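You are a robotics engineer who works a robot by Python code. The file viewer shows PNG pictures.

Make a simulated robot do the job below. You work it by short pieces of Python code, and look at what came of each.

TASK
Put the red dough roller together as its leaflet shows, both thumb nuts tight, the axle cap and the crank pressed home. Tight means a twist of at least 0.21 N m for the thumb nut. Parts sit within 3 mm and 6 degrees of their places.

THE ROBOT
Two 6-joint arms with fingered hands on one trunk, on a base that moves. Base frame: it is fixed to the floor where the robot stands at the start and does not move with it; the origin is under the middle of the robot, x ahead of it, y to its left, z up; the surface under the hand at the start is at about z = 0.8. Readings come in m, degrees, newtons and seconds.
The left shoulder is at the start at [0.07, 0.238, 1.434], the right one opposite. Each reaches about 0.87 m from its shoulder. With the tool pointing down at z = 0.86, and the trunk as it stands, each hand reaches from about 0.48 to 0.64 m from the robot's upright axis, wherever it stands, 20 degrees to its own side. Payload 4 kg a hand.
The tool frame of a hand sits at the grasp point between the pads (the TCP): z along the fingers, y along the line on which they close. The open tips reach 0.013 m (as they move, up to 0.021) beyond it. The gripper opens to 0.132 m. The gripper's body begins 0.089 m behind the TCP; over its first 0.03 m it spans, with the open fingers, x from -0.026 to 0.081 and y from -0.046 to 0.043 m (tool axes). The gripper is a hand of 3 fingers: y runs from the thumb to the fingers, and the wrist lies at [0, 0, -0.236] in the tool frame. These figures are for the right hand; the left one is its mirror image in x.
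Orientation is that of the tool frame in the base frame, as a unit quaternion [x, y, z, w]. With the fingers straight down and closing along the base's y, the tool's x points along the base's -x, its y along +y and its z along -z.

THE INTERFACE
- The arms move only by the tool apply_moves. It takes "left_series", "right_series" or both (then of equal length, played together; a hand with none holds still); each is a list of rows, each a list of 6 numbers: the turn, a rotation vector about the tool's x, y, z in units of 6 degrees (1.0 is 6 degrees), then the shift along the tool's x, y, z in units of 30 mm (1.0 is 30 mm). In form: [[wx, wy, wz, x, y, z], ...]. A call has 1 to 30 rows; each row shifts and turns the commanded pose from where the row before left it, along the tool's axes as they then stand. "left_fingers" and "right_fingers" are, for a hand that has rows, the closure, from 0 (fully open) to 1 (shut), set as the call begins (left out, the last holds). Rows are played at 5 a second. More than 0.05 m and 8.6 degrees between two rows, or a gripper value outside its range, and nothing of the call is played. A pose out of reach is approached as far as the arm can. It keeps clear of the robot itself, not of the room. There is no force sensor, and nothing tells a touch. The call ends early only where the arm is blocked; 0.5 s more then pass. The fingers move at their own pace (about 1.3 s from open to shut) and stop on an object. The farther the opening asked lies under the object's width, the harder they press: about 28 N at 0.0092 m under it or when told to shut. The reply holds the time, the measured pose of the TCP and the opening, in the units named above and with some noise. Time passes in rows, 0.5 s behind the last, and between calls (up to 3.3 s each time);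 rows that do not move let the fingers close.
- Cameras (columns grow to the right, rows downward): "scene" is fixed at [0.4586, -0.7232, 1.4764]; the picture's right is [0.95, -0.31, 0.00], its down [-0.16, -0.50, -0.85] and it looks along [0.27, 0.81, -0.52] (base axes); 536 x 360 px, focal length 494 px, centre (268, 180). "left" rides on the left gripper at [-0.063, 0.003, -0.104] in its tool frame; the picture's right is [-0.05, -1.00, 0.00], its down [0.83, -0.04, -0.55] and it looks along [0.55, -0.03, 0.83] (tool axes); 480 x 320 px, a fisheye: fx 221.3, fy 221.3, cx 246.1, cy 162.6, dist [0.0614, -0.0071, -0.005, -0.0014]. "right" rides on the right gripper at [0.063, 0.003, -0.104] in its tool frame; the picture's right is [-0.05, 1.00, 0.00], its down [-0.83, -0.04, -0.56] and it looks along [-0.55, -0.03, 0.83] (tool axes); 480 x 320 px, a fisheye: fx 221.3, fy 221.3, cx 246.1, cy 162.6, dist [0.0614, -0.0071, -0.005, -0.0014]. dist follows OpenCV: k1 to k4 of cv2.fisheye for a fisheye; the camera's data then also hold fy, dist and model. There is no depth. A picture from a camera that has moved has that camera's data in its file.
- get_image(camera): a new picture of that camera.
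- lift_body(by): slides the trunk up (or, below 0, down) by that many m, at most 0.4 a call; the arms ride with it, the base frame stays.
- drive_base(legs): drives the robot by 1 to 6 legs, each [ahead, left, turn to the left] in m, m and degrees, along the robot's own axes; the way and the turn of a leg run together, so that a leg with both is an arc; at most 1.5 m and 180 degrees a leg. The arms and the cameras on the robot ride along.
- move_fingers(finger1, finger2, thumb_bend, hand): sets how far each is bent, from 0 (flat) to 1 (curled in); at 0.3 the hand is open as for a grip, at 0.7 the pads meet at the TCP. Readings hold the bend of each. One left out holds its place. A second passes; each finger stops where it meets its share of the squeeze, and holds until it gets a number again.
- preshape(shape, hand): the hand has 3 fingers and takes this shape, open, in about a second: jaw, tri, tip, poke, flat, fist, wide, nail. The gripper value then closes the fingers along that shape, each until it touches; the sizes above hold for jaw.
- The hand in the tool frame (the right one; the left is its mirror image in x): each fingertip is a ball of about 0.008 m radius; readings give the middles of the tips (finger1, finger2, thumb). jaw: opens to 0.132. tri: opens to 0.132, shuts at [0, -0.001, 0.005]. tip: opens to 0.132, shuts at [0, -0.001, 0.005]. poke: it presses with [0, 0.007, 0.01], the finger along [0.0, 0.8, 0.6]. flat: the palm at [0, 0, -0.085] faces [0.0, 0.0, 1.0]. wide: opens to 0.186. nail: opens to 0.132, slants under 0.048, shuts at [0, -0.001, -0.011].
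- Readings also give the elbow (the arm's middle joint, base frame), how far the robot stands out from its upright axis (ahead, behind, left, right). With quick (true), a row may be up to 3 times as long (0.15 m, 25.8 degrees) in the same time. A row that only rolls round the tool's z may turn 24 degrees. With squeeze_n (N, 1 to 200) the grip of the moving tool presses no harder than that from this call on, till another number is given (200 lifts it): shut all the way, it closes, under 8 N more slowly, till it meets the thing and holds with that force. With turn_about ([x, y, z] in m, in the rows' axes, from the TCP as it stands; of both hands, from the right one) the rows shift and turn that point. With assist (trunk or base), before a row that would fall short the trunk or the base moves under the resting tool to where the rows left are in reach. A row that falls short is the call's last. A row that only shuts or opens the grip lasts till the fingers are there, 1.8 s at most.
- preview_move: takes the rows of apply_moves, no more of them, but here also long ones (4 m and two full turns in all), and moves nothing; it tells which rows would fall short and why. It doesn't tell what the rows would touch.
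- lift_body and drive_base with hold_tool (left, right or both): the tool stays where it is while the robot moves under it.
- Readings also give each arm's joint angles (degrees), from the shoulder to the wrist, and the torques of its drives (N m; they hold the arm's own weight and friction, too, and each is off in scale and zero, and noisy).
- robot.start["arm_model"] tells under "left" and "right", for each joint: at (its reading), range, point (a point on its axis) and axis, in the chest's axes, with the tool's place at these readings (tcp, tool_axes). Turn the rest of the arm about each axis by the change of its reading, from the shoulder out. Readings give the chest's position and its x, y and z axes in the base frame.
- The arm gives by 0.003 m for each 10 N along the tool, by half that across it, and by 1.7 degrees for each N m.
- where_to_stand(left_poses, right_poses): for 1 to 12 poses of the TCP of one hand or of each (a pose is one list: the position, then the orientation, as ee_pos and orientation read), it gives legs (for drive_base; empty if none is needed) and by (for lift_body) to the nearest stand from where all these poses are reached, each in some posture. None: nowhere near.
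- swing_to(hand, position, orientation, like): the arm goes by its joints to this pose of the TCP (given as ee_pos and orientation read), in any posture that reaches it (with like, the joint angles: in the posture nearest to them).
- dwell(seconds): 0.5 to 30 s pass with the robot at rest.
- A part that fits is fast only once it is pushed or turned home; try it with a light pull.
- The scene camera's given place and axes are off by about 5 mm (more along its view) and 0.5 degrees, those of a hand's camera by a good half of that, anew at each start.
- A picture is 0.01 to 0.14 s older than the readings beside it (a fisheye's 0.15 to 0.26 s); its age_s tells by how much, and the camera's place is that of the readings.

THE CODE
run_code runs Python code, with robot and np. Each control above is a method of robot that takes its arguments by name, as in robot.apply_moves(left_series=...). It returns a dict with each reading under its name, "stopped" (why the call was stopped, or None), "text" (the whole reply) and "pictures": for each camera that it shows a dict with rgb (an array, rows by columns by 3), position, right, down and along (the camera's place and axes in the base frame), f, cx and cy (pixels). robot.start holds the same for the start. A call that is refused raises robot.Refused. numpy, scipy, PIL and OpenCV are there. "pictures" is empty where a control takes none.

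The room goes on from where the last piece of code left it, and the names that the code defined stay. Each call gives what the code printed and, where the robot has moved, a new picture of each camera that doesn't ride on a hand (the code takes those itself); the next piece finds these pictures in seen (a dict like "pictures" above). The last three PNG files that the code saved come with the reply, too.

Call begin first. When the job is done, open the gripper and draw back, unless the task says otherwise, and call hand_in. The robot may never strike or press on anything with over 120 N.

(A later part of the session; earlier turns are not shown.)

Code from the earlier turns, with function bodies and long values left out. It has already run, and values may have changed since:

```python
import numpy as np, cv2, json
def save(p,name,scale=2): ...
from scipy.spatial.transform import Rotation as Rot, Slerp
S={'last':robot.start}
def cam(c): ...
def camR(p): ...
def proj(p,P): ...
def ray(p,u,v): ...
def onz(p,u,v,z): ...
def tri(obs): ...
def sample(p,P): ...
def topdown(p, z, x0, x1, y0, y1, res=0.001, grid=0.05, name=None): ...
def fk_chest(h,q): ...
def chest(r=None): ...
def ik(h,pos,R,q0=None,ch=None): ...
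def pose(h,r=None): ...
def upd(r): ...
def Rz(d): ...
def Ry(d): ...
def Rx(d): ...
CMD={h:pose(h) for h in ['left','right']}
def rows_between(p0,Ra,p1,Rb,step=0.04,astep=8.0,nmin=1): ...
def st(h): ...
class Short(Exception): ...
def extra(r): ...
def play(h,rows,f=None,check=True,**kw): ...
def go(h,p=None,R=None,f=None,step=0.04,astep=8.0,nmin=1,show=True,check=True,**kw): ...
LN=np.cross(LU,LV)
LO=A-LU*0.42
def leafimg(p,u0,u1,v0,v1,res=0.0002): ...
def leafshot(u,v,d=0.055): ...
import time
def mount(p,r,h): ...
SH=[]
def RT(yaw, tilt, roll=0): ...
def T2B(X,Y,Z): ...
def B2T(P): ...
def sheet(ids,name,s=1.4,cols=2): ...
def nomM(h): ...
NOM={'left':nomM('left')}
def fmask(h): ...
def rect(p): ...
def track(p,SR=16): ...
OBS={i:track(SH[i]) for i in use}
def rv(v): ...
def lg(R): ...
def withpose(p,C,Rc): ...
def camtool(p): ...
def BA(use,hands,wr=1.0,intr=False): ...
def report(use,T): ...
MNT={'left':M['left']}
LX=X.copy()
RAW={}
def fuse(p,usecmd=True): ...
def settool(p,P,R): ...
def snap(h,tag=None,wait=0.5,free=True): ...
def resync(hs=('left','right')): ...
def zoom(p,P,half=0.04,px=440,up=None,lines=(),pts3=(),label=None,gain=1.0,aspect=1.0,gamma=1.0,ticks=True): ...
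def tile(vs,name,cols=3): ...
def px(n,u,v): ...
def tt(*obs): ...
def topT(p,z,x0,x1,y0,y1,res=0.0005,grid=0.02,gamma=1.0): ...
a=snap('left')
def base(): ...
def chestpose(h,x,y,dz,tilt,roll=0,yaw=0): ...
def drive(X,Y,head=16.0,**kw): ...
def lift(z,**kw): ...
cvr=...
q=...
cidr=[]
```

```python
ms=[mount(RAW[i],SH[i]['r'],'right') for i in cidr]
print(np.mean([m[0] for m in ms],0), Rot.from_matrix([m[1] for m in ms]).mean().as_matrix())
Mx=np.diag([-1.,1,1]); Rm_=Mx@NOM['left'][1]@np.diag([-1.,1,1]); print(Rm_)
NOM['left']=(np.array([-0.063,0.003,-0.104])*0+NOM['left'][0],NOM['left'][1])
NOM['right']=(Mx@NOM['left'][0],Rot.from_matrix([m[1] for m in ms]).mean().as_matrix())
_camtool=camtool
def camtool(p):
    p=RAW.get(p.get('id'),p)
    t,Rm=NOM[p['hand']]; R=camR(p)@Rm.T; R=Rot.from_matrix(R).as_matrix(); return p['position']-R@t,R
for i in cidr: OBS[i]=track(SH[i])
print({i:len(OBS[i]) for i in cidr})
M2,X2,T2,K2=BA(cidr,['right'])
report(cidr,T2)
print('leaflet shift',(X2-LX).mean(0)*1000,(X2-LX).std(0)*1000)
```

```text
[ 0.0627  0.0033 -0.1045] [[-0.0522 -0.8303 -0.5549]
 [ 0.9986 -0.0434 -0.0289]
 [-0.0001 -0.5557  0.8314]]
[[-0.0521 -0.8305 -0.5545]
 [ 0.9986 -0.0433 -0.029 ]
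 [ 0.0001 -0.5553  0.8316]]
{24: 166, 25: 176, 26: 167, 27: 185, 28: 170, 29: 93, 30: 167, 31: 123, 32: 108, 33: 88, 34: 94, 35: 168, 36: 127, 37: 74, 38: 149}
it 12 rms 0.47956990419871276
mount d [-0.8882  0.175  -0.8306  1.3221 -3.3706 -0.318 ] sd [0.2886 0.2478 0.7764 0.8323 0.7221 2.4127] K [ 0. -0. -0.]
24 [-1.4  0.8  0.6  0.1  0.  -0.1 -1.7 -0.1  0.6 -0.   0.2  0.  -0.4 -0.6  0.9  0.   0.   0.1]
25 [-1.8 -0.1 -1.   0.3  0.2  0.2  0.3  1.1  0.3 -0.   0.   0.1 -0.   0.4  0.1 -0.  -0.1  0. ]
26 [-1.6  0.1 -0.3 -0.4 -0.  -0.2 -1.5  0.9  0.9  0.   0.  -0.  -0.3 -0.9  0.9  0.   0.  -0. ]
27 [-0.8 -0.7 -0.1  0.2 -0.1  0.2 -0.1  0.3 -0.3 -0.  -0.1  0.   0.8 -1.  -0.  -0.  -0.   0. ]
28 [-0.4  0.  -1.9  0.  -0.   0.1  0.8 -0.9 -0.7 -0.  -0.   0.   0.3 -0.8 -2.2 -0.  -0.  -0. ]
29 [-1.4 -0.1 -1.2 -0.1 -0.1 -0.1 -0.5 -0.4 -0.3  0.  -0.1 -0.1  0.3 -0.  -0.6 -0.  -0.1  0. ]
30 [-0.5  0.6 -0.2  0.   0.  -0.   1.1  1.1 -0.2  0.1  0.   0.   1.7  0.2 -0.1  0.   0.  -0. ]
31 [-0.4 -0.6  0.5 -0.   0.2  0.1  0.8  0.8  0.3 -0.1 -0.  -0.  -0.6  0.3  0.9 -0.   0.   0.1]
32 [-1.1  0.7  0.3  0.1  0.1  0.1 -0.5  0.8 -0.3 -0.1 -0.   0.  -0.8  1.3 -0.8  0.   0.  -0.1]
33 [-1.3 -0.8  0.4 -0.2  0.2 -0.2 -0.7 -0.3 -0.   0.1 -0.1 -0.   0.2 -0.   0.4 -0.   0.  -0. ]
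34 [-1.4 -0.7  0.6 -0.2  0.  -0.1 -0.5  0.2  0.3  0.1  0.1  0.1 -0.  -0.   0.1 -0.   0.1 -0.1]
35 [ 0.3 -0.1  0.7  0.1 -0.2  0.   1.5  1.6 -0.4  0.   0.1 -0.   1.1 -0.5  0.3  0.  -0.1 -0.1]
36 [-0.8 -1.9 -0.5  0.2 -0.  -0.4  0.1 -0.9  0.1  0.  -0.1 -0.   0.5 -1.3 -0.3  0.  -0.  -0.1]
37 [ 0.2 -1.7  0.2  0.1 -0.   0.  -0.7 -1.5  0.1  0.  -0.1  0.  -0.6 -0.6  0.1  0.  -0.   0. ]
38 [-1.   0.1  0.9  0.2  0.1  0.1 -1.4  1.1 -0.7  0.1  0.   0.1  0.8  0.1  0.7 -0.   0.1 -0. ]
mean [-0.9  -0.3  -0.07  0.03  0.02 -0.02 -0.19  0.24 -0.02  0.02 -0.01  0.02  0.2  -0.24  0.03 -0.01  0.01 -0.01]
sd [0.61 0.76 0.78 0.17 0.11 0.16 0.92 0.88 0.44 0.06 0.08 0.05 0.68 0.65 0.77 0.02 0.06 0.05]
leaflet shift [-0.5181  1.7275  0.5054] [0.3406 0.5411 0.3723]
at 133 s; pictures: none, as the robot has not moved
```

```python
MNT['right']=M2['right']
for i,t in zip(cidr,T2): settool(SH[i],*t)
seq=[(T2B(0.66,0.10,1.02),RT(15,45,120)),(T2B(0.66,0.08,1.0),RT(15,35,20)),(T2B(0.63,0.04,0.95),RT(70,35,0)),(T2B(0.60,0.02,0.86),RT(90,50,0))]
q=None
for P,R in seq:
    q,e=ik('right',P,R,q); print(q,round(e,2))
for P,R in seq: go('right',P,R)
a=snap('right')
tile([zoom(a,T2B(0.66,0.12,0.82),0.05,600,aspect=2.2,gamma=0.7)],'a.png',1); save(a,'b.png')
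```

```text
[ -0.7248  14.3787   0.     127.6365   9.0712 -81.3549  39.9816] 0.0
[  4.7691  18.9032   0.     121.6501  15.4228 -90.2177 -59.0517] 0.0
[   1.6384   45.8596    0.      100.4593   71.8675  -74.5454 -137.4809] 0.0
[   1.9551   40.7881    0.       79.1165   85.6608  -77.0959 -172.    ] 31.64
right t=136.4 pos [0.6122 0.269  1.0201] err mm [0.6 1.6 0.1] rot err [-0.13 -0.12 -0.38] w 0.1319 q [-1.1, 15.0, 0.0, 128.4, 9.3, -81.7, 40.6]
right t=139.6 pos [0.6169 0.2469 0.9974] err mm [ 0.1 -1.2 -2.6] rot err [ 0.3  -0.17  0.02] w 0.1319 q [3.9, 20.3, 0.0, 122.6, 16.5, -89.6, -57.9]
right t=142.8 pos [0.5998 0.2007 0.9484] err mm [ 1.6 -1.  -1.6] rot err [ 0.19 -0.1  -0.1 ] w 0.1319 q [0.4, 47.2, 0.0, 101.2, 73.1, -73.1, -137.3]
Traceback (most recent call last):
  File "code29", line 8, in <module>
    for P,R in seq: go('right',P,R)
                    ~~^^^^^^^^^^^^^
  File "code6", line 25, in go
    r=play(h,rows[i:i+30],f,check,**kw)
  File "code6", line 10, in play
    raise Short('PREVIEW: '+pv['text'])
Short: PREVIEW: right hand would fall short: row 3, 4 (row 3: joint 6 at its end (1 is at the shoulder); short by 0.004 m and 1.0 degrees; another posture of the arm reaches the last pose; with assist the robot looks for a place from which the rows are in reach)
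right fingertips at the last pose, as now bent (base frame): [[0.5, 0.171, 0.847], [0.5, 0.186, 0.865], [0.649, 0.178, 0.857]]
at 143 s; pictures: scene
```

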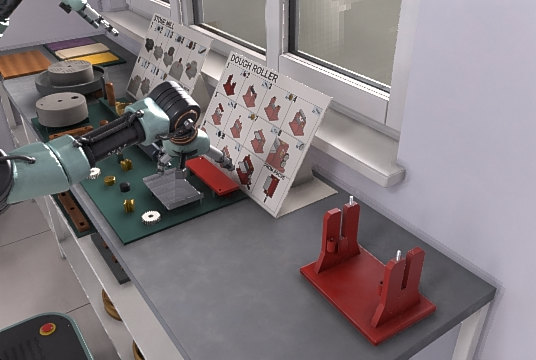

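```python
P,R=T2B(0.635,0.01,0.86),RT(70,50,0); print(ik('right',P,R))
go('right',P,R)
a=snap('right')
tile([zoom(a,T2B(0.68,0.12,0.82),0.05,600,aspect=2.2,gamma=0.7)],'a.png',1); save(a,'b.png')
```

```text
(array([  -0.357 ,   40.7562,    0.    ,   76.3168,   91.727 ,  -62.2622, -170.2793]), np.float64(3.8458548983565594e-13))
right t=144.0 pos [0.6086 0.1748 0.8582] err mm [-2.2  0.8 -1.8] rot err [ 0.39 -0.1   0.21] w 0.1319 q [-1.2, 40.9, 0.0, 76.3, 92.8, -61.8, -171.4]
at 145 s; pictures: scene, a.png, b.png
```

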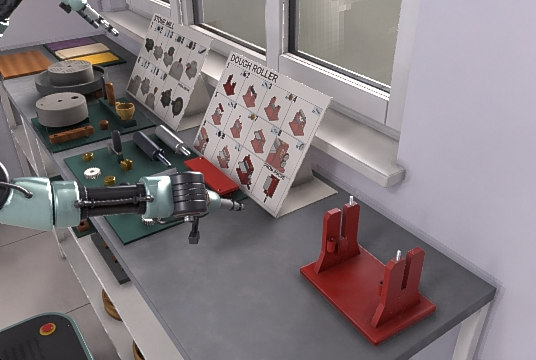

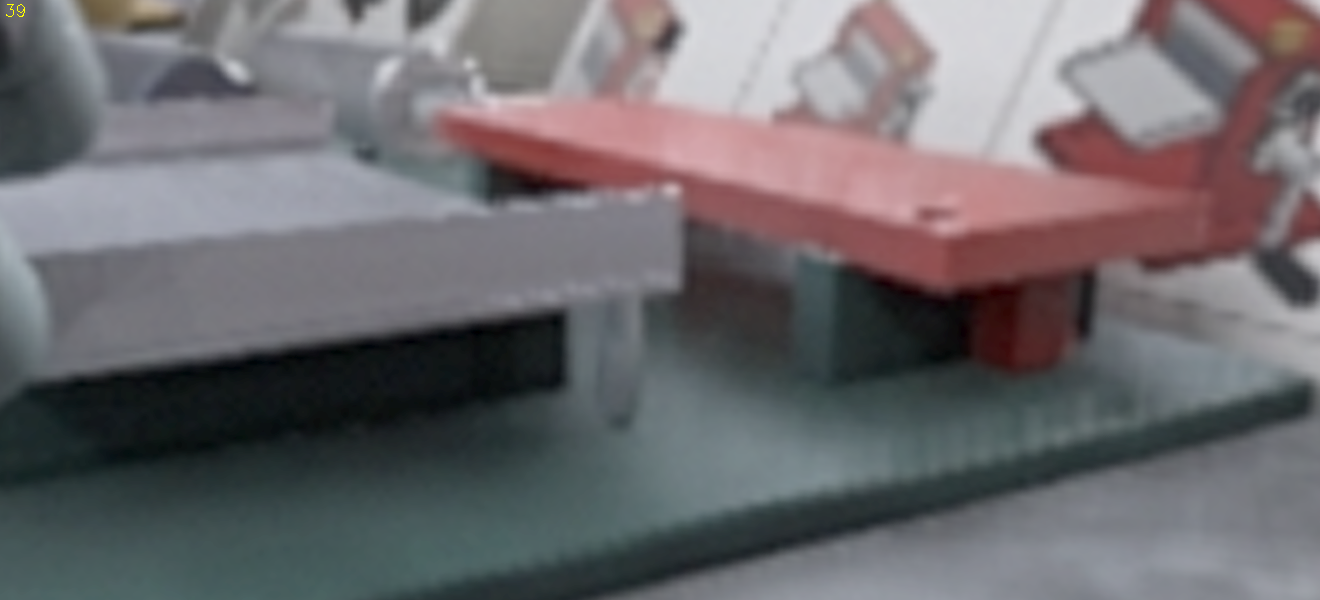

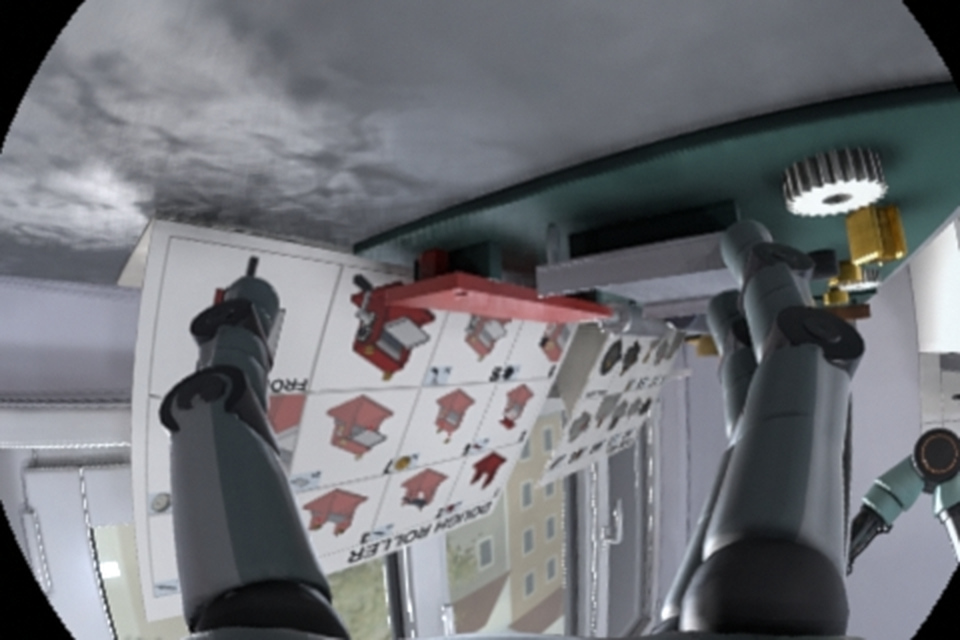

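```python
go('right',T2B(0.635,0.02,0.96),RT(60,40,0))
go('right',*chestpose('right',0.56,-0.28,-0.24,40))
drive(0.17,-0.13,16)
fv=[(T2B(0.76,-0.34,1.04),RT(15,20,0)),(T2B(0.70,-0.34,0.95),RT(15,35,0)),(T2B(0.70,-0.29,0.98),RT(-10,35,0)),(T2B(0.72,-0.40,1.0),RT(45,35,0)),(T2B(0.79,-0.40,1.02),RT(15,20,-80)),(T2B(0.79,-0.30,1.02),RT(15,20,90)),(T2B(0.79,-0.34,1.02),RT(15,33,180))]
q=None
for P,R in fv:
    q,e=ik('right',P,R,q); print(q,round(e,2))
```

```text
right t=145.6 pos [0.6064 0.1828 0.9592] err mm [-1.8 -0.9 -0.8] rot err [ 0.2   0.15 -0.02] w 0.1319 q [-7.1, 55.9, 0.0, 103.7, 79.5, -57.6, -129.3]
right t=147.4 pos [0.6359 0.2767 1.0965] err mm [1.6 0.  1.1] rot err [ 0.07  0.21 -0.01] w 0.1319 q [17.1, 14.8, 0.0, 126.2, 13.8, -102.4, -80.8]
[]
base T [ 0.1715 -0.133   0.    ] 16.1 stands [0.586, 0.27, 0.479, 0.381] t 150.8
[  28.5478   -5.1398    0.      103.9976   -6.0797 -112.5052  -90.3881] 0.0
[ -0.7301  -8.0705   0.     119.482   -7.4136 -83.5022 -92.8958] 0.0
[  6.2177 -23.       0.     115.3964 -28.5966 -88.6914 -77.1402] 35.95
[   7.9272   28.0891    0.      114.711    41.2097  -85.4989 -103.6787] 0.0
[  30.7804    6.4948    0.       95.6737    6.0972 -106.455  -168.3105] 0.0
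[  31.0986  -11.2558    0.       94.3252  -12.009  -105.3636    0.1556] 0.0
[ 21.4211  -5.4377   0.     105.8813  -6.1291 -94.2469  89.4793] 0.0
at 151 s; pictures: scene
```

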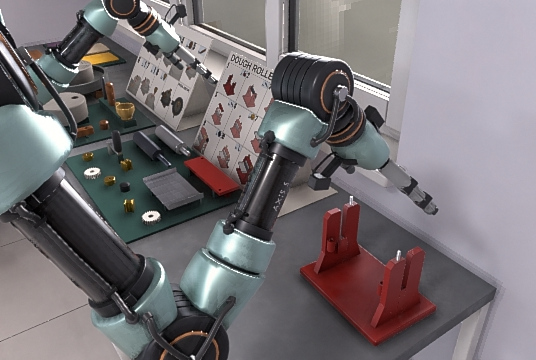

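```python
fv=[(T2B(0.76,-0.34,1.02),RT(15,22,0)),(T2B(0.70,-0.34,0.95),RT(15,35,0)),(T2B(0.71,-0.33,0.99),RT(-5,35,0)),(T2B(0.72,-0.40,1.0),RT(45,35,0)),(T2B(0.79,-0.40,1.02),RT(15,20,-75)),(T2B(0.79,-0.30,1.02),RT(15,20,90)),(T2B(0.79,-0.34,1.02),RT(15,33,180)),(T2B(0.83,-0.34,1.02),RT(15,33,180))]
fid=[]
for P,R in fv:
    go('right',P,R,show=False); fid.append(snap('right')['id'])
tile([zoom(SH[i],T2B(0.79,-0.336,0.9),0.13,660,gamma=0.7) for i in fid[:4]],'a.png',2)
tile([zoom(SH[i],T2B(0.79,-0.336,0.9),0.16,660,gamma=0.7) for i in fid[4:]],'b.png',2)
```

```text
Traceback (most recent call last):
  File "code32", line 5, in <module>
    go('right',P,R,show=False); fid.append(snap('right')['id'])
    ~~^^^^^^^^^^^^^^^^^^^^^^^^
  File "code6", line 25, in go
    r=play(h,rows[i:i+30],f,check,**kw)
  File "code6", line 10, in play
    raise Short('PREVIEW: '+pv['text'])
Short: PREVIEW: right hand would fall short: row 1, 2, 3 (row 1: the arm would meet the robot's body; short by 0.008 m and 4.0 degrees; no clear posture reaches the last pose from here; it does with the base 0.071 m ahead and 0.071 to the left; it does with the tool turned by [10.0, 10.0, 6.0] degrees about the base axes; with assist the robot looks for a place from which the rows are in reach)
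right fingertips at the last pose, as now bent (base frame): [[0.77, -0.061, 0.979], [0.789, -0.063, 0.993], [0.766, -0.21, 0.987]]
at 154 s; pictures: scene
```

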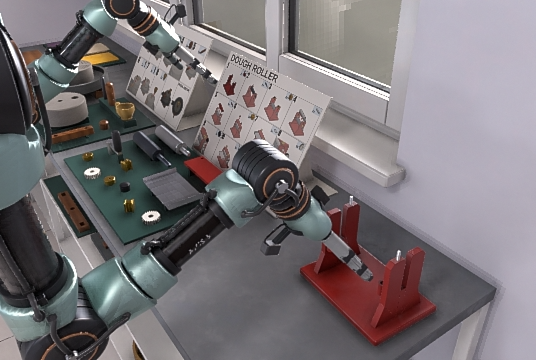

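```python
go('right',T2B(0.70,-0.37,1.0),RT(25,35,0))
for P,R in fv[3:]:
    go('right',P,R,show=False); fid.append(snap('right')['id'])
tile([zoom(SH[i],T2B(0.79,-0.336,0.9),0.13,660,gamma=0.7) for i in fid[:4]],'a.png',2)
tile([zoom(SH[i],T2B(0.79,-0.336,0.9),0.16,660,gamma=0.7) for i in fid[4:]],'b.png',2)
```

```text
right t=154.9 pos [ 0.7708 -0.1775  0.9983] err mm [-1.1 -1.3 -1.7] rot err [-0.1   0.3   0.06] w 0.1319 q [3.3, 10.3, 0.0, 125.0, 13.8, -92.9, -91.0]
at 169 s; pictures: scene, a.png, b.png
```

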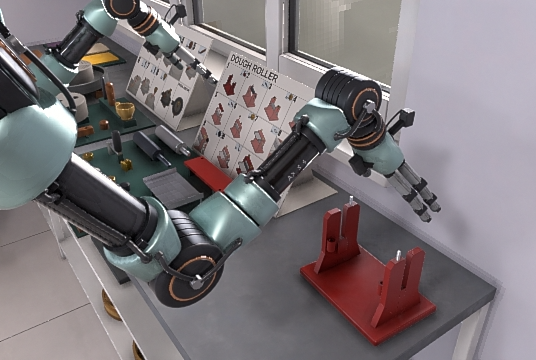

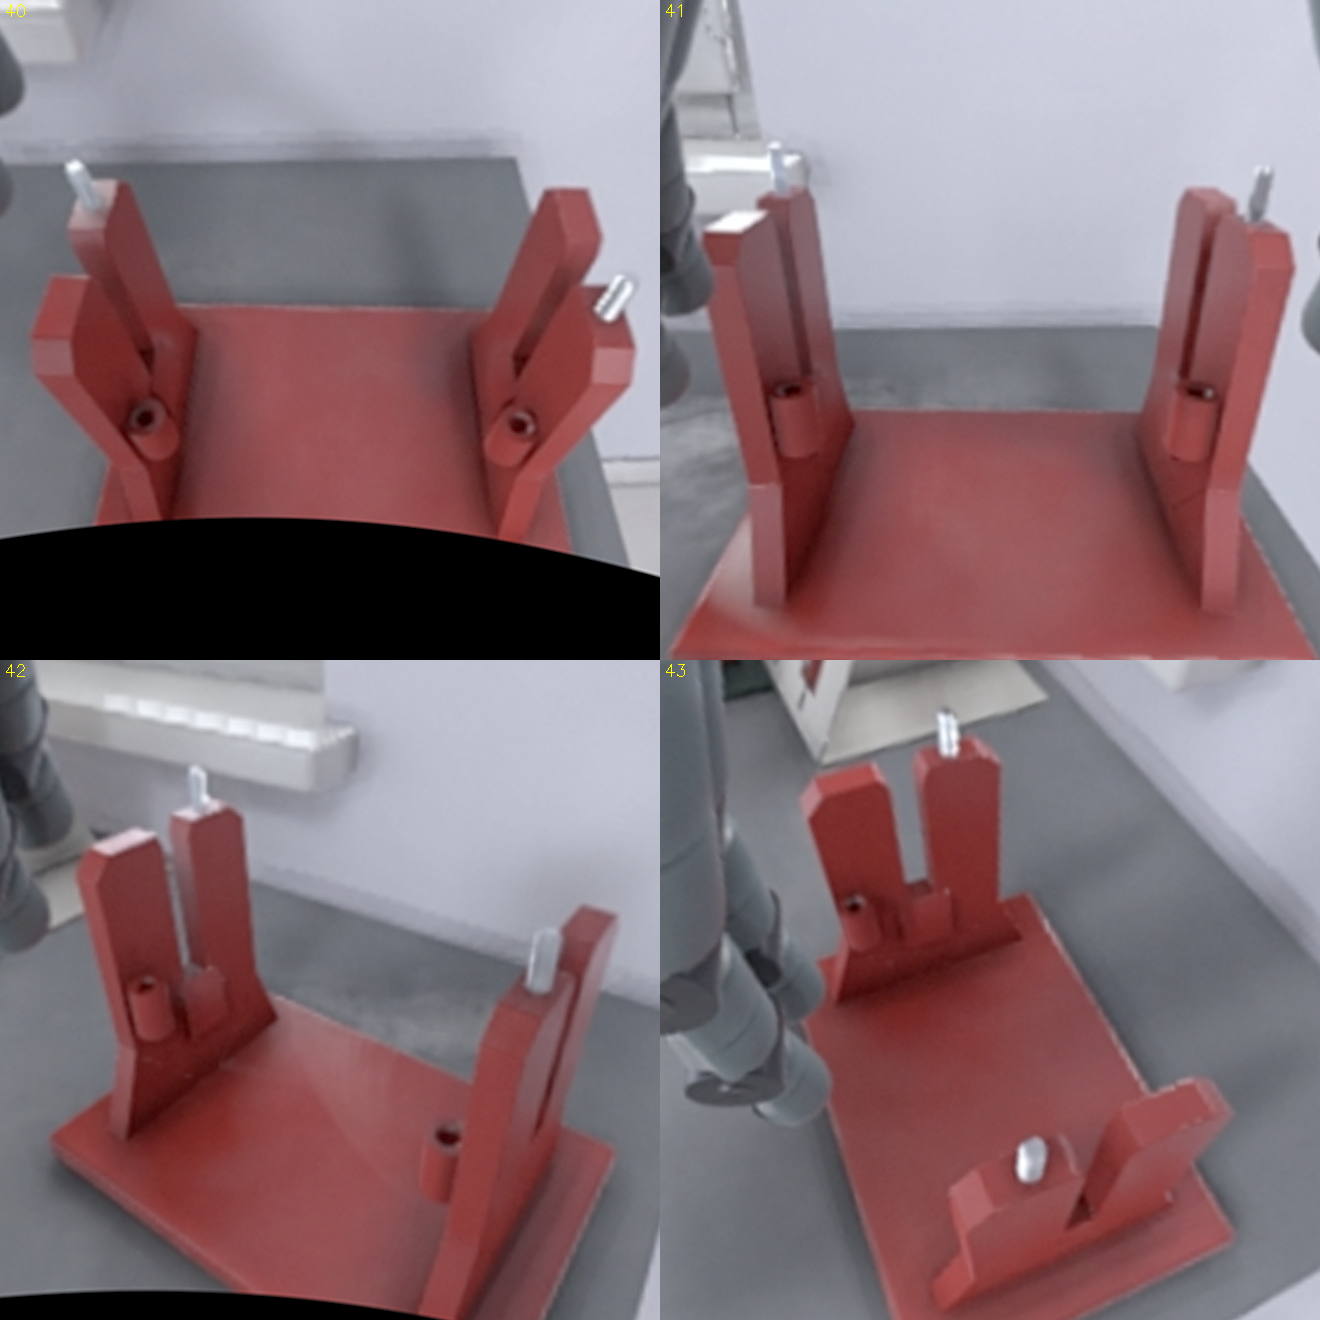

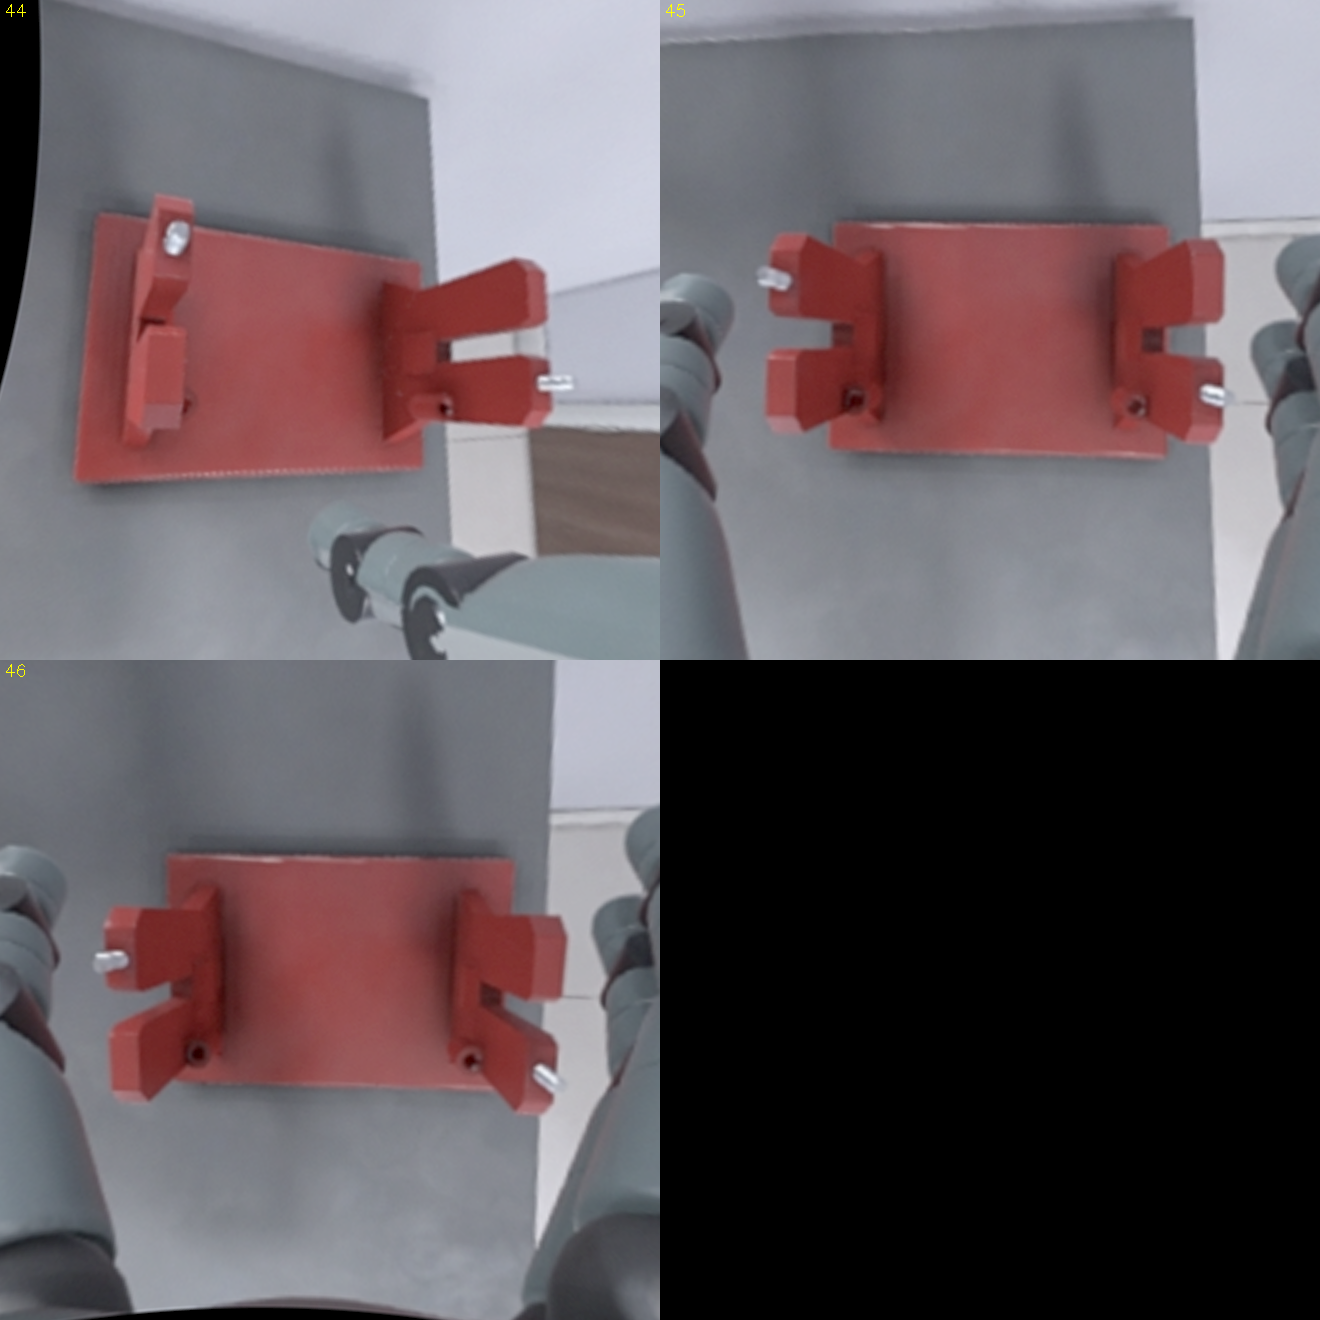

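```python
sl=tt(('a',76,165),('a',776,146),('a',197,768),('a',946,713),('b',177,236),('b',760,276),('b',98,962))
sr=tt(('a',627,283),('a',1264,169),('a',546,934),('a',1032,1148),('b',570,382),('b',1226,396),('b',556,1085))
kl=tt(('a',146,416),('a',791,390),('a',146,984),('a',854,903),('b',855,399),('b',197,1053))
kr=tt(('a',521,425),('a',1200,391),('a',447,1136),('b',445,407),('b',1136,405),('b',469,1059))
c1=tt(('b',98,215),('b',835,224),('b',168,855),('a',1030,895))
c2=tt(('b',78,480),('b',831,448),('a',53,1138))
c3=tt(('b',420,263),('b',1168,228),('b',513,858),('a',1233,1238),('a',612,1150))
c4=tt(('b',421,467),('b',1166,457),('a',1316,655))
print(np.degrees(np.arctan2(*( [-(kl-kr)[0],(kl-kr)[1]]))),np.degrees(np.arctan2(-(c1-c3)[0],(c1-c3)[1])),(sl+sr)/2,(c1+c2+c3+c4)/4)
```

```text
T [ 0.808  -0.2563  0.9671] [array([0.9, 1.7]), array([-1.7, -0. ]), array([-3.,  2.]), array([ 1.3, -1.1]), array([ 3.5, -6.9]), array([ 0.8, -0.7]), array([0.2, 3.7])]
T [ 0.7647 -0.4188  0.966 ] [array([ 2. , -3.9]), array([-0.8,  1.9]), array([0.8, 2.9]), array([ 2.9, -0.4]), array([ 1. , -1.6]), array([-3.5,  2.5]), array([-0. ,  2.7])]
T [ 0.7557 -0.2678  0.8947] [array([-0.4, -0.3]), array([ 0.7, -1.6]), array([0.2, 1.6]), array([2.2, 1.2]), array([-1.5,  0.3]), array([-0.6,  1.7])]
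T [ 0.7532 -0.4064  0.8945] [array([ 0.2, -2.4]), array([-2.7,  0.8]), array([2.5, 1.9]), array([-0.2, -1. ]), array([-1.8,  0.4]), array([1.6, 2.7])]
T [ 0.8644 -0.2281  0.8082] [array([-0.5, -1.8]), array([ 0.4, -0.5]), array([0.6, 0.8]), array([-1.3,  0.3])]
T [ 0.7146 -0.2281  0.8138] [array([ 1.3, -0.9]), array([-0.2, -0.6]), array([-2.1,  0.5])]
T [ 0.8595 -0.449   0.8119] [array([-0.4, -1.3]), array([-1.6, -0.9]), array([0.1, 3.9]), array([ 1.7, -0.6]), array([2.1, 0.9])]
T [ 0.7105 -0.4445  0.8171] [array([ 2.4, -1.1]), array([-2.3,  0.1]), array([0.3, 2.7])]
-1.0321821954288468 -1.2861210780177532 [ 0.7864 -0.3375  0.9666] [ 0.7873 -0.3374  0.8128]
at 169 s; pictures: none, as the robot has not moved
```

```python
from scipy.ndimage import map_coordinates, gaussian_filter1d
def prism(poly,a0,a1,axis='z',tag=''):
    poly=np.array(poly,float); n=len(poly)
    V=np.vstack([np.c_[poly,np.full(n,a0)],np.c_[poly,np.full(n,a1)]])
    if axis=='y': V=V[:,[0,2,1]]      # poly in (x,z)
    if axis=='x': V=V[:,[2,0,1]]      # poly in (y,z)
    return dict(V=V,n=n,axis=axis,tag=tag)
def box(x0,x1,y0,y1,z0,z1,tag=''): return prism([(x0,y0),(x1,y0),(x1,y1),(x0,y1)],z0,z1,'z',tag)
def cyl(c0,c1,r,a0,a1,axis='z',n=32,tag='',r1=None):
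    t=np.arange(n)*2*np.pi/n; s=prism(np.c_[c0+r*np.cos(t),c1+r*np.sin(t)],a0,a1,axis,tag)
    if r1 is not None: s['V'][n:]=prism(np.c_[c0+r1*np.cos(t),c1+r1*np.sin(t)],a0,a1,axis)['V'][n:]
    return s
def xf(solids,P,R): return [dict(s,V=s['V']@R.T+P) for s in solids]
def _faces(s):
    V,n=s['V'],s['n']; c0=V[:n].mean(0); c1=V[n:].mean(0)
    N=np.cross(V[:n]-c0,np.roll(V[:n],-1,0)-c0).sum(0); N/=np.linalg.norm(N); sg=np.sign(N@(c1-c0)); ax=N*sg
    e=np.roll(V[:n],-1,0)-V[:n]; sn=np.cross(e,V[n:]-V[:n])*sg; sn/=np.linalg.norm(sn,axis=1)[:,None]+1e-15
    return ax,sn
def _occl(solids,C,P):
    occ=np.zeros(len(P),bool); D=P-C; L=np.linalg.norm(D,axis=1); tmax=1-0.0012/L
    for s in solids:
        if s['tag'].startswith('hole'): continue
        V,n=s['V'],s['n']; ax,sn=_faces(s)
        tris=[(V[i],V[(i+1)%n],V[n+i]) for i in range(n)]+[(V[n+i],V[(i+1)%n],V[n+(i+1)%n]) for i in range(n)]
        Tn=np.array(tris); e1=Tn[:,1]-Tn[:,0]; e2=Tn[:,2]-Tn[:,0]; sv=C-Tn[:,0]; qv=np.cross(sv,e1)
        a=-(D@np.cross(e1,e2).T); a[np.abs(a)<1e-16]=1e-16
        u=(D@np.cross(e2,sv).T)/a; v=(D@qv.T)/a; t=(e2*qv).sum(1)[None]/a
        occ|=((u>=0)&(v>=0)&(u+v<=1)&(t>0)&(t<tmax[:,None])).any(1)
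        b1=V[1]-V[0]; b1/=np.linalg.norm(b1); b2=np.cross(ax,b1)
        for cap in (V[:n],V[n:]):
            den=D@ax; den[np.abs(den)<1e-12]=1e-12; t=((cap[0]-C)@ax)/den; H=C+D*t[:,None]
            x,y=H@b1,H@b2; xs,ys=cap@b1,cap@b2; x2,y2=np.roll(xs,-1),np.roll(ys,-1)
            cr=((ys[None]>y[:,None])!=(y2[None]>y[:,None]))&(x[:,None]<(x2-xs)[None]*(y[:,None]-ys[None])/((y2-ys)[None]+1e-15)+xs[None])
            occ|=(cr.sum(1)%2==1)&(t>0)&(t<tmax)
    return occ
def samples(solids,C,ds=0.002,occluders=()):
    out=[]; off=0
    for s in solids:
        V,n=s['V'],s['n']
        if s['tag']!='occ':
            ax,sn=_faces(s); fs=((C-V[:n])*sn).sum(1)>0; f0=(C-V[0])@ax<0; f1=(C-V[n])@ax>0
            E=[]
            for i in range(n):
                j=(i+1)%n
                if s['tag'].startswith('hole'):
                    if f1: E.append((n+i,n+j))
                    continue
                if (f0 or fs[i]) and 'no0' not in s['tag']: E.append((i,j))
                if (f1 or fs[i]) and 'no1' not in s['tag']: E.append((n+i,n+j))
                if (fs[i]!=fs[j]) or (fs[i] and fs[j] and sn[i]@sn[j]<0.87): E.append((j,n+j))
            for a,b in E:
                L=np.linalg.norm(V[a]-V[b]); k=max(1,int(L/ds))
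                for t in (np.arange(k)+0.5)/k: out.append((off+a,off+b,t))
        off+=len(V)
    out=np.array(out); AV=np.vstack([s['V'] for s in solids]); ia=out[:,0].astype(int); ib=out[:,1].astype(int); t=out[:,2:3]
    P=AV[ia]*(1-t)+AV[ib]*t; ok=~_occl(list(solids)+list(occluders),C,P)
    return ia[ok],ib[ok],t[ok]
def capsule(A,B,r,n=12):
    A=np.array(A,float);B=np.array(B,float); d=B-A; L=np.linalg.norm(d); d/=L; a=np.cross(d,[0.3,0.5,0.81]); a/=np.linalg.norm(a)
    return xf([cyl(0,0,r,0,L,n=n,tag='occ')],A,np.stack([a,np.cross(d,a),d],1))[0]
def fingerocc(p,hand=None,r=None,tool=None):
    h=hand or p['hand']; r=r or p['r']; P,R=tool or p['tool']; out=[]
    sx=1 if h=='right' else -1
    for tip,bs in zip(r[h+'_fingertips'],[(0.012*sx,0.035,-0.10),(-0.012*sx,0.035,-0.10),(0,-0.035,-0.10)]):
        tip=np.array(tip); bs=np.array(bs); mid=(tip+bs)/2; d=tip-bs; L=np.linalg.norm(d); bend=np.sqrt(max(0.118**2-L**2,0))/2
        mid=mid+np.array([0,np.sign(bs[1]),0])*bend*0.8
        u=(tip-mid)/np.linalg.norm(tip-mid)
        out+=[capsule(P+R@bs,P+R@mid,0.019),capsule(P+R@(mid-u*0.005),P+R@(tip-u*0.012),0.0145),capsule(P+R@(tip-u*0.015),P+R@(tip+u*0.0095),0.0105)]
    return out
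def edges(p,solids,rng,occ,ds,thr=6):
    ia,ib,t=samples(solids,p['position'],ds,occ); AV=np.vstack([s['V'] for s in solids])
    P=AV[ia]*(1-t)+AV[ib]*t; d=AV[ib]-AV[ia]; d/=np.linalg.norm(d,axis=1)[:,None]
    uv=proj(p,P); tg=proj(p,P+d*1e-4)-uv; tl=np.linalg.norm(tg,axis=1); tg/=tl[:,None]+1e-12; nr=np.c_[-tg[:,1],tg[:,0]]
    H,W=p['rgb'].shape[:2]; ok=(uv[:,0]>5)&(uv[:,0]<W-5)&(uv[:,1]>5)&(uv[:,1]<H-5)
    if p.get('model'): ok&=np.hypot(uv[:,0]-p['cx'],uv[:,1]-p['cy'])<235
    ss=np.arange(-rng-1,rng+1.01,0.25); prof=0
    if 'f32' not in p: p['f32']=p['rgb'].astype(np.float32)
    for o in (-1,0,1):
        Q=(uv[:,None]+ss[None,:,None]*nr[:,None]+o*0.8*tg[:,None]).astype(np.float32)
        prof=prof+cv2.remap(p['f32'],Q[...,0],Q[...,1],cv2.INTER_CUBIC)/3
    g=np.linalg.norm(gaussian_filter1d(prof,1.5,axis=1,order=1),axis=2)*4
    sc=g*np.exp(-0.5*(ss/(rng*0.8))**2)[None]; pk=np.zeros_like(g,bool); pk[:,1:-1]=(g[:,1:-1]>g[:,:-2])&(g[:,1:-1]>=g[:,2:]); pk&=(np.abs(ss)<=rng)[None]
    k=np.argmax(sc*pk,1); i=np.arange(len(k)); ok&=pk[i,k]&(g[i,k]>thr); k=np.clip(k,1,len(ss)-2)
    a,b,c=g[i,k-1],g[i,k],g[i,k+1]; s=ss[k]+0.25*0.5*(a-c)/(a-2*b+c-1e-9)
    w=np.clip(b/30,0.2,1)
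    return ia[ok],ib[ok],t[ok],(uv+s[:,None]*nr)[ok],nr[ok],w[ok]
def fit(model,par,free,views,rngs=(4,3,2,1.5,1.5),nuis=(0.0006,0.0012),ds=0.0025,occ=None,verbose=True,fingers=True,prior={}):
    par=dict(par); nv=len(views); nf=len(free); z=np.zeros((nv,6)); p0=dict(par)
    def vw(k,zz): p=views[k]; return withpose(p,p['position']+zz[:3],rv(zz[3:])@camR(p))
    for p in views: p.setdefault('f32',p['rgb'].astype(np.float32))
    for rng in rngs:
        sol=model(par)
        E=[edges(vw(k,z[k]),sol,rng,(fingerocc(views[k]) if fingers and 'hand' in views[k] else [])+list(occ or []),ds) for k in range(nv)]
        for it in range(3):
            AV=lambda pr:np.vstack([s['V'] for s in model(pr)])
            A0=AV(par); As=[AV(dict(par,**{f:par[f]+1e-5})) for f in free]
            H=np.zeros((nf+6*nv,)*2); b=np.zeros(nf+6*nv); rs=[]
            for k,(ia,ib,t,e,nr,w) in enumerate(E):
                if len(ia)==0: rs.append(np.zeros(0)); continue
                res=lambda A,zz:((proj(vw(k,zz),A[ia]*(1-t)+A[ib]*t)-e)*nr).sum(1)
                r=res(A0,z[k]); J=np.stack([(res(A,z[k])-r)/1e-5 for A in As]+[(res(A0,z[k]+np.eye(6)[j]*1e-5)-r)/1e-5 for j in range(6)],1)
                W=w/(1+(r/max(0.4,rng/4))**2)/0.8**2; idx=list(range(nf))+list(range(nf+6*k,nf+6*k+6))
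                H[np.ix_(idx,idx)]+=J.T@(J*W[:,None]); b[idx]+=J.T@(W*r); rs.append(r)
            pw=np.r_[[1/prior.get(f,0.02)**2 for f in free],np.tile([1/nuis[0]**2]*3+[1/nuis[1]**2]*3,nv)]
            H+=np.diag(pw); b+=pw*np.r_[[par[f]-p0[f] for f in free],z.ravel()]
            dx=-np.linalg.solve(H,b)
            for j,f in enumerate(free): par[f]+=dx[j]
            z+=dx[nf:].reshape(nv,6)
    sd=np.sqrt(np.diag(np.linalg.inv(H)))
    if verbose:
        print(' '.join('%s=%.2f(%.2f)'%((f,np.degrees(par[f]),np.degrees(sd[j])) if f[0]=='a' else (f,par[f]*1000,sd[j]*1000)) for j,f in enumerate(free)))
        print('n',[len(r) for r in rs],'med|r|',[round(float(np.median(np.abs(r))),2) if len(r) else None for r in rs],'nuis mm',np.round(z[:,:3]*1000,1).tolist())
    S['fitviews']=[vw(k,z[k]) for k in range(nv)]
    return par
def overlay(p,solids,P,half,px=660,occ=(),fingers=False,col=(0,255,0),**kw):
    v=zoom(p,P,half,px,**kw)
    if solids:
        ia,ib,t=samples(solids,p['position'],half/70,list(occ)+(fingerocc(p) if fingers else [])); AV=np.vstack([s['V'] for s in solids])
        for u,w in proj(v,AV[ia]*(1-t)+AV[ib]*t):
            if 0<=u<v['rgb'].shape[1]-1 and 0<=w<px-1: v['rgb'][int(round(w)),int(round(u))]=col
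    return v
def Tpose(q): return T2B(q['X'],q['Y'],q['Z']), Rz(15)@rv([0,0,q['ayaw']])@rv([q.get('ax',0),q.get('ay',0),0])
def frame_local(q):
    s=[box(-q['bx'],q['bx'],-q['by'],q['by'],-0.012,0,'no0')]
    w,c,H,sw,sc=q['w'],q['c'],q['H'],q['sw'],q['sc']
    half=[(q['wf'],0),(w,q['hf']),(w,H-c),(w-c,H),(sw+sc,H),(sw,H-q['sch']),(sw,q['hs'])]
    poly=half+[(-x,z) for x,z in half[::-1]]
    for g in (1,-1):
        s.append(prism(poly,g*q['yi'],g*q['yo'],'y'))
        s.append(cyl(g*q['sx'],g*(q['yi']+q['yo'])/2,q['sr'],H,q['sh'],n=16,tag='no0no1'))
        s.append(cyl(q['kx'],g*q['ky'],q['kr'],q['k0'],q['k1'],n=20))
        s.append(cyl(q['kx'],g*q['ky'],q['kh'],q['k1']-0.002,q['k1']+1e-5,n=16,tag='hole'))
    return s
def frame(q): return xf(frame_local(q),*Tpose(q))
FR=dict(X=0.7865,Y=-0.3375,Z=0.813,ayaw=np.radians(-1.1),bx=0.075,by=0.11,wf=0.055,hf=0.045,w=0.038,c=0.006,H=0.138,sw=0.0065,sc=0.003,sch=0.005,hs=0.07,yi=0.0757,yo=0.0877,sx=0.02,sr=0.003,sh=0.154,kx=-0.032,ky=0.0693,kr=0.007,k0=0.06,k1=0.0815,kh=0.004)
FC=T2B(0.7865,-0.3375,0.9)
tile([overlay(SH[i],frame(FR),FC,0.12,gamma=0.7) for i in (41,42,43,44)],'a.png',2)
```

```text
at 169 s; pictures: a.png
```

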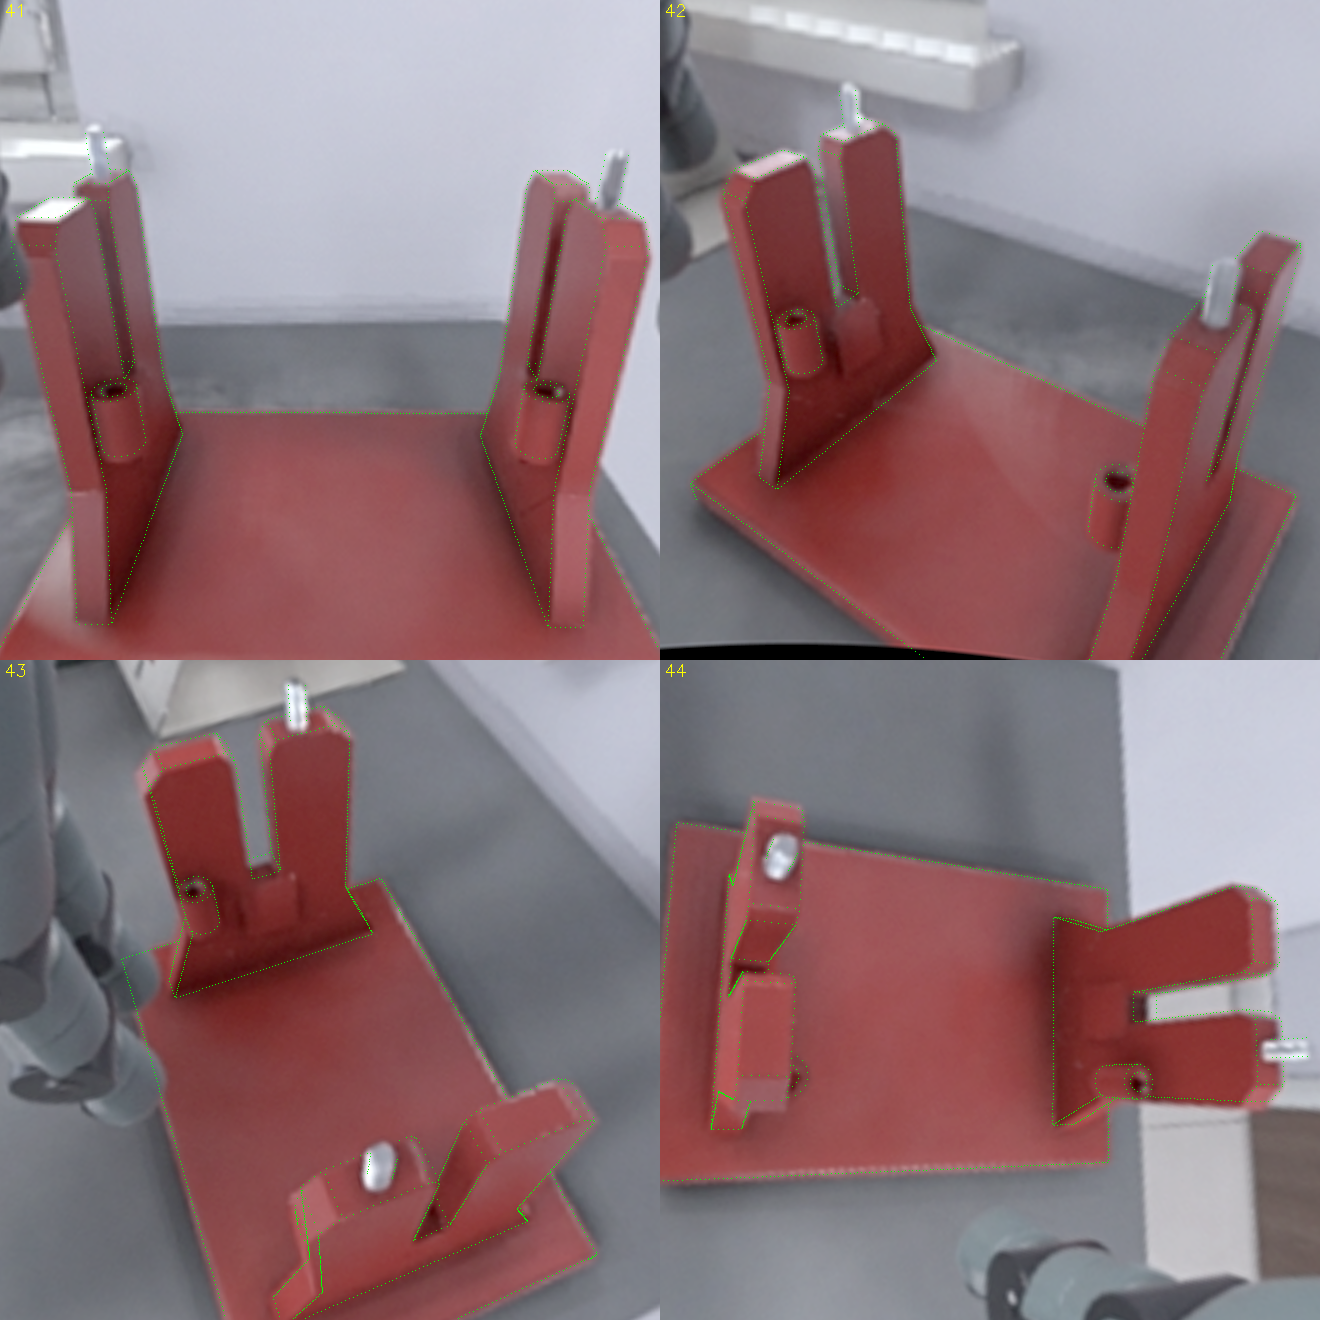

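```python
FR.update(w=0.04,c=0.007)
t0=time.time()
FR=fit(frame,FR,['X','Y','Z','ayaw','bx','by','wf','hf','w','c','H','sw','sc','sch','hs','yi','yo','sx','sr','kx','ky','kr','k0','k1','kh'],[SH[i] for i in fid],prior={'sc':0.002,'sch':0.002})
print(time.time()-t0)
FV=S['fitviews']
def F2B(x,y,z,q=None):
    q=q or FR; P,R=Tpose(q); return P+R@np.array([x,y,z-q['Z']])
tile([overlay(FV[k],frame(FR),F2B(0,y,0.92),0.055,gamma=0.7) for k,y in ((2,0.08),(3,0.08),(4,-0.08),(5,-0.08))],'a.png',2)
tile([zoom(FV[k],F2B(0,y,0.88),0.035,660,gamma=0.6) for k,y in ((2,0.08),(3,0.08),(4,-0.08),(1,0.08))],'b.png',2)
```

```text
X=786.31(0.28) Y=-337.73(0.25) Z=814.51(0.65) ayaw=-1.07(0.03) bx=75.50(0.16) by=110.40(0.25) wf=56.82(0.24) hf=44.66(0.56) w=40.08(0.09) c=7.69(0.12) H=135.60(0.32) sw=6.72(0.05) sc=2.90(0.18) sch=5.82(0.63) hs=63.84(0.38) yi=76.02(0.16) yo=87.67(0.18) sx=20.31(0.10) sr=3.15(0.06) kx=-32.51(0.12) ky=68.91(0.17) kr=7.68(0.08) k0=57.36(0.35) k1=80.00(0.28) kh=3.09(0.09)
n [854, 935, 926, 972, 991, 998, 896] med|r| [0.15, 0.25, 0.23, 0.24, 0.23, 0.21, 0.2] nuis mm [[0.4, -0.7, 0.0], [-0.4, -0.2, -0.0], [-0.1, 0.2, -0.2], [0.8, 0.2, 0.1], [0.3, 0.1, 0.1], [-0.2, 0.5, -0.1], [-0.6, -0.1, 0.2]]
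4.093280076980591
at 169 s; pictures: a.png, b.png
```

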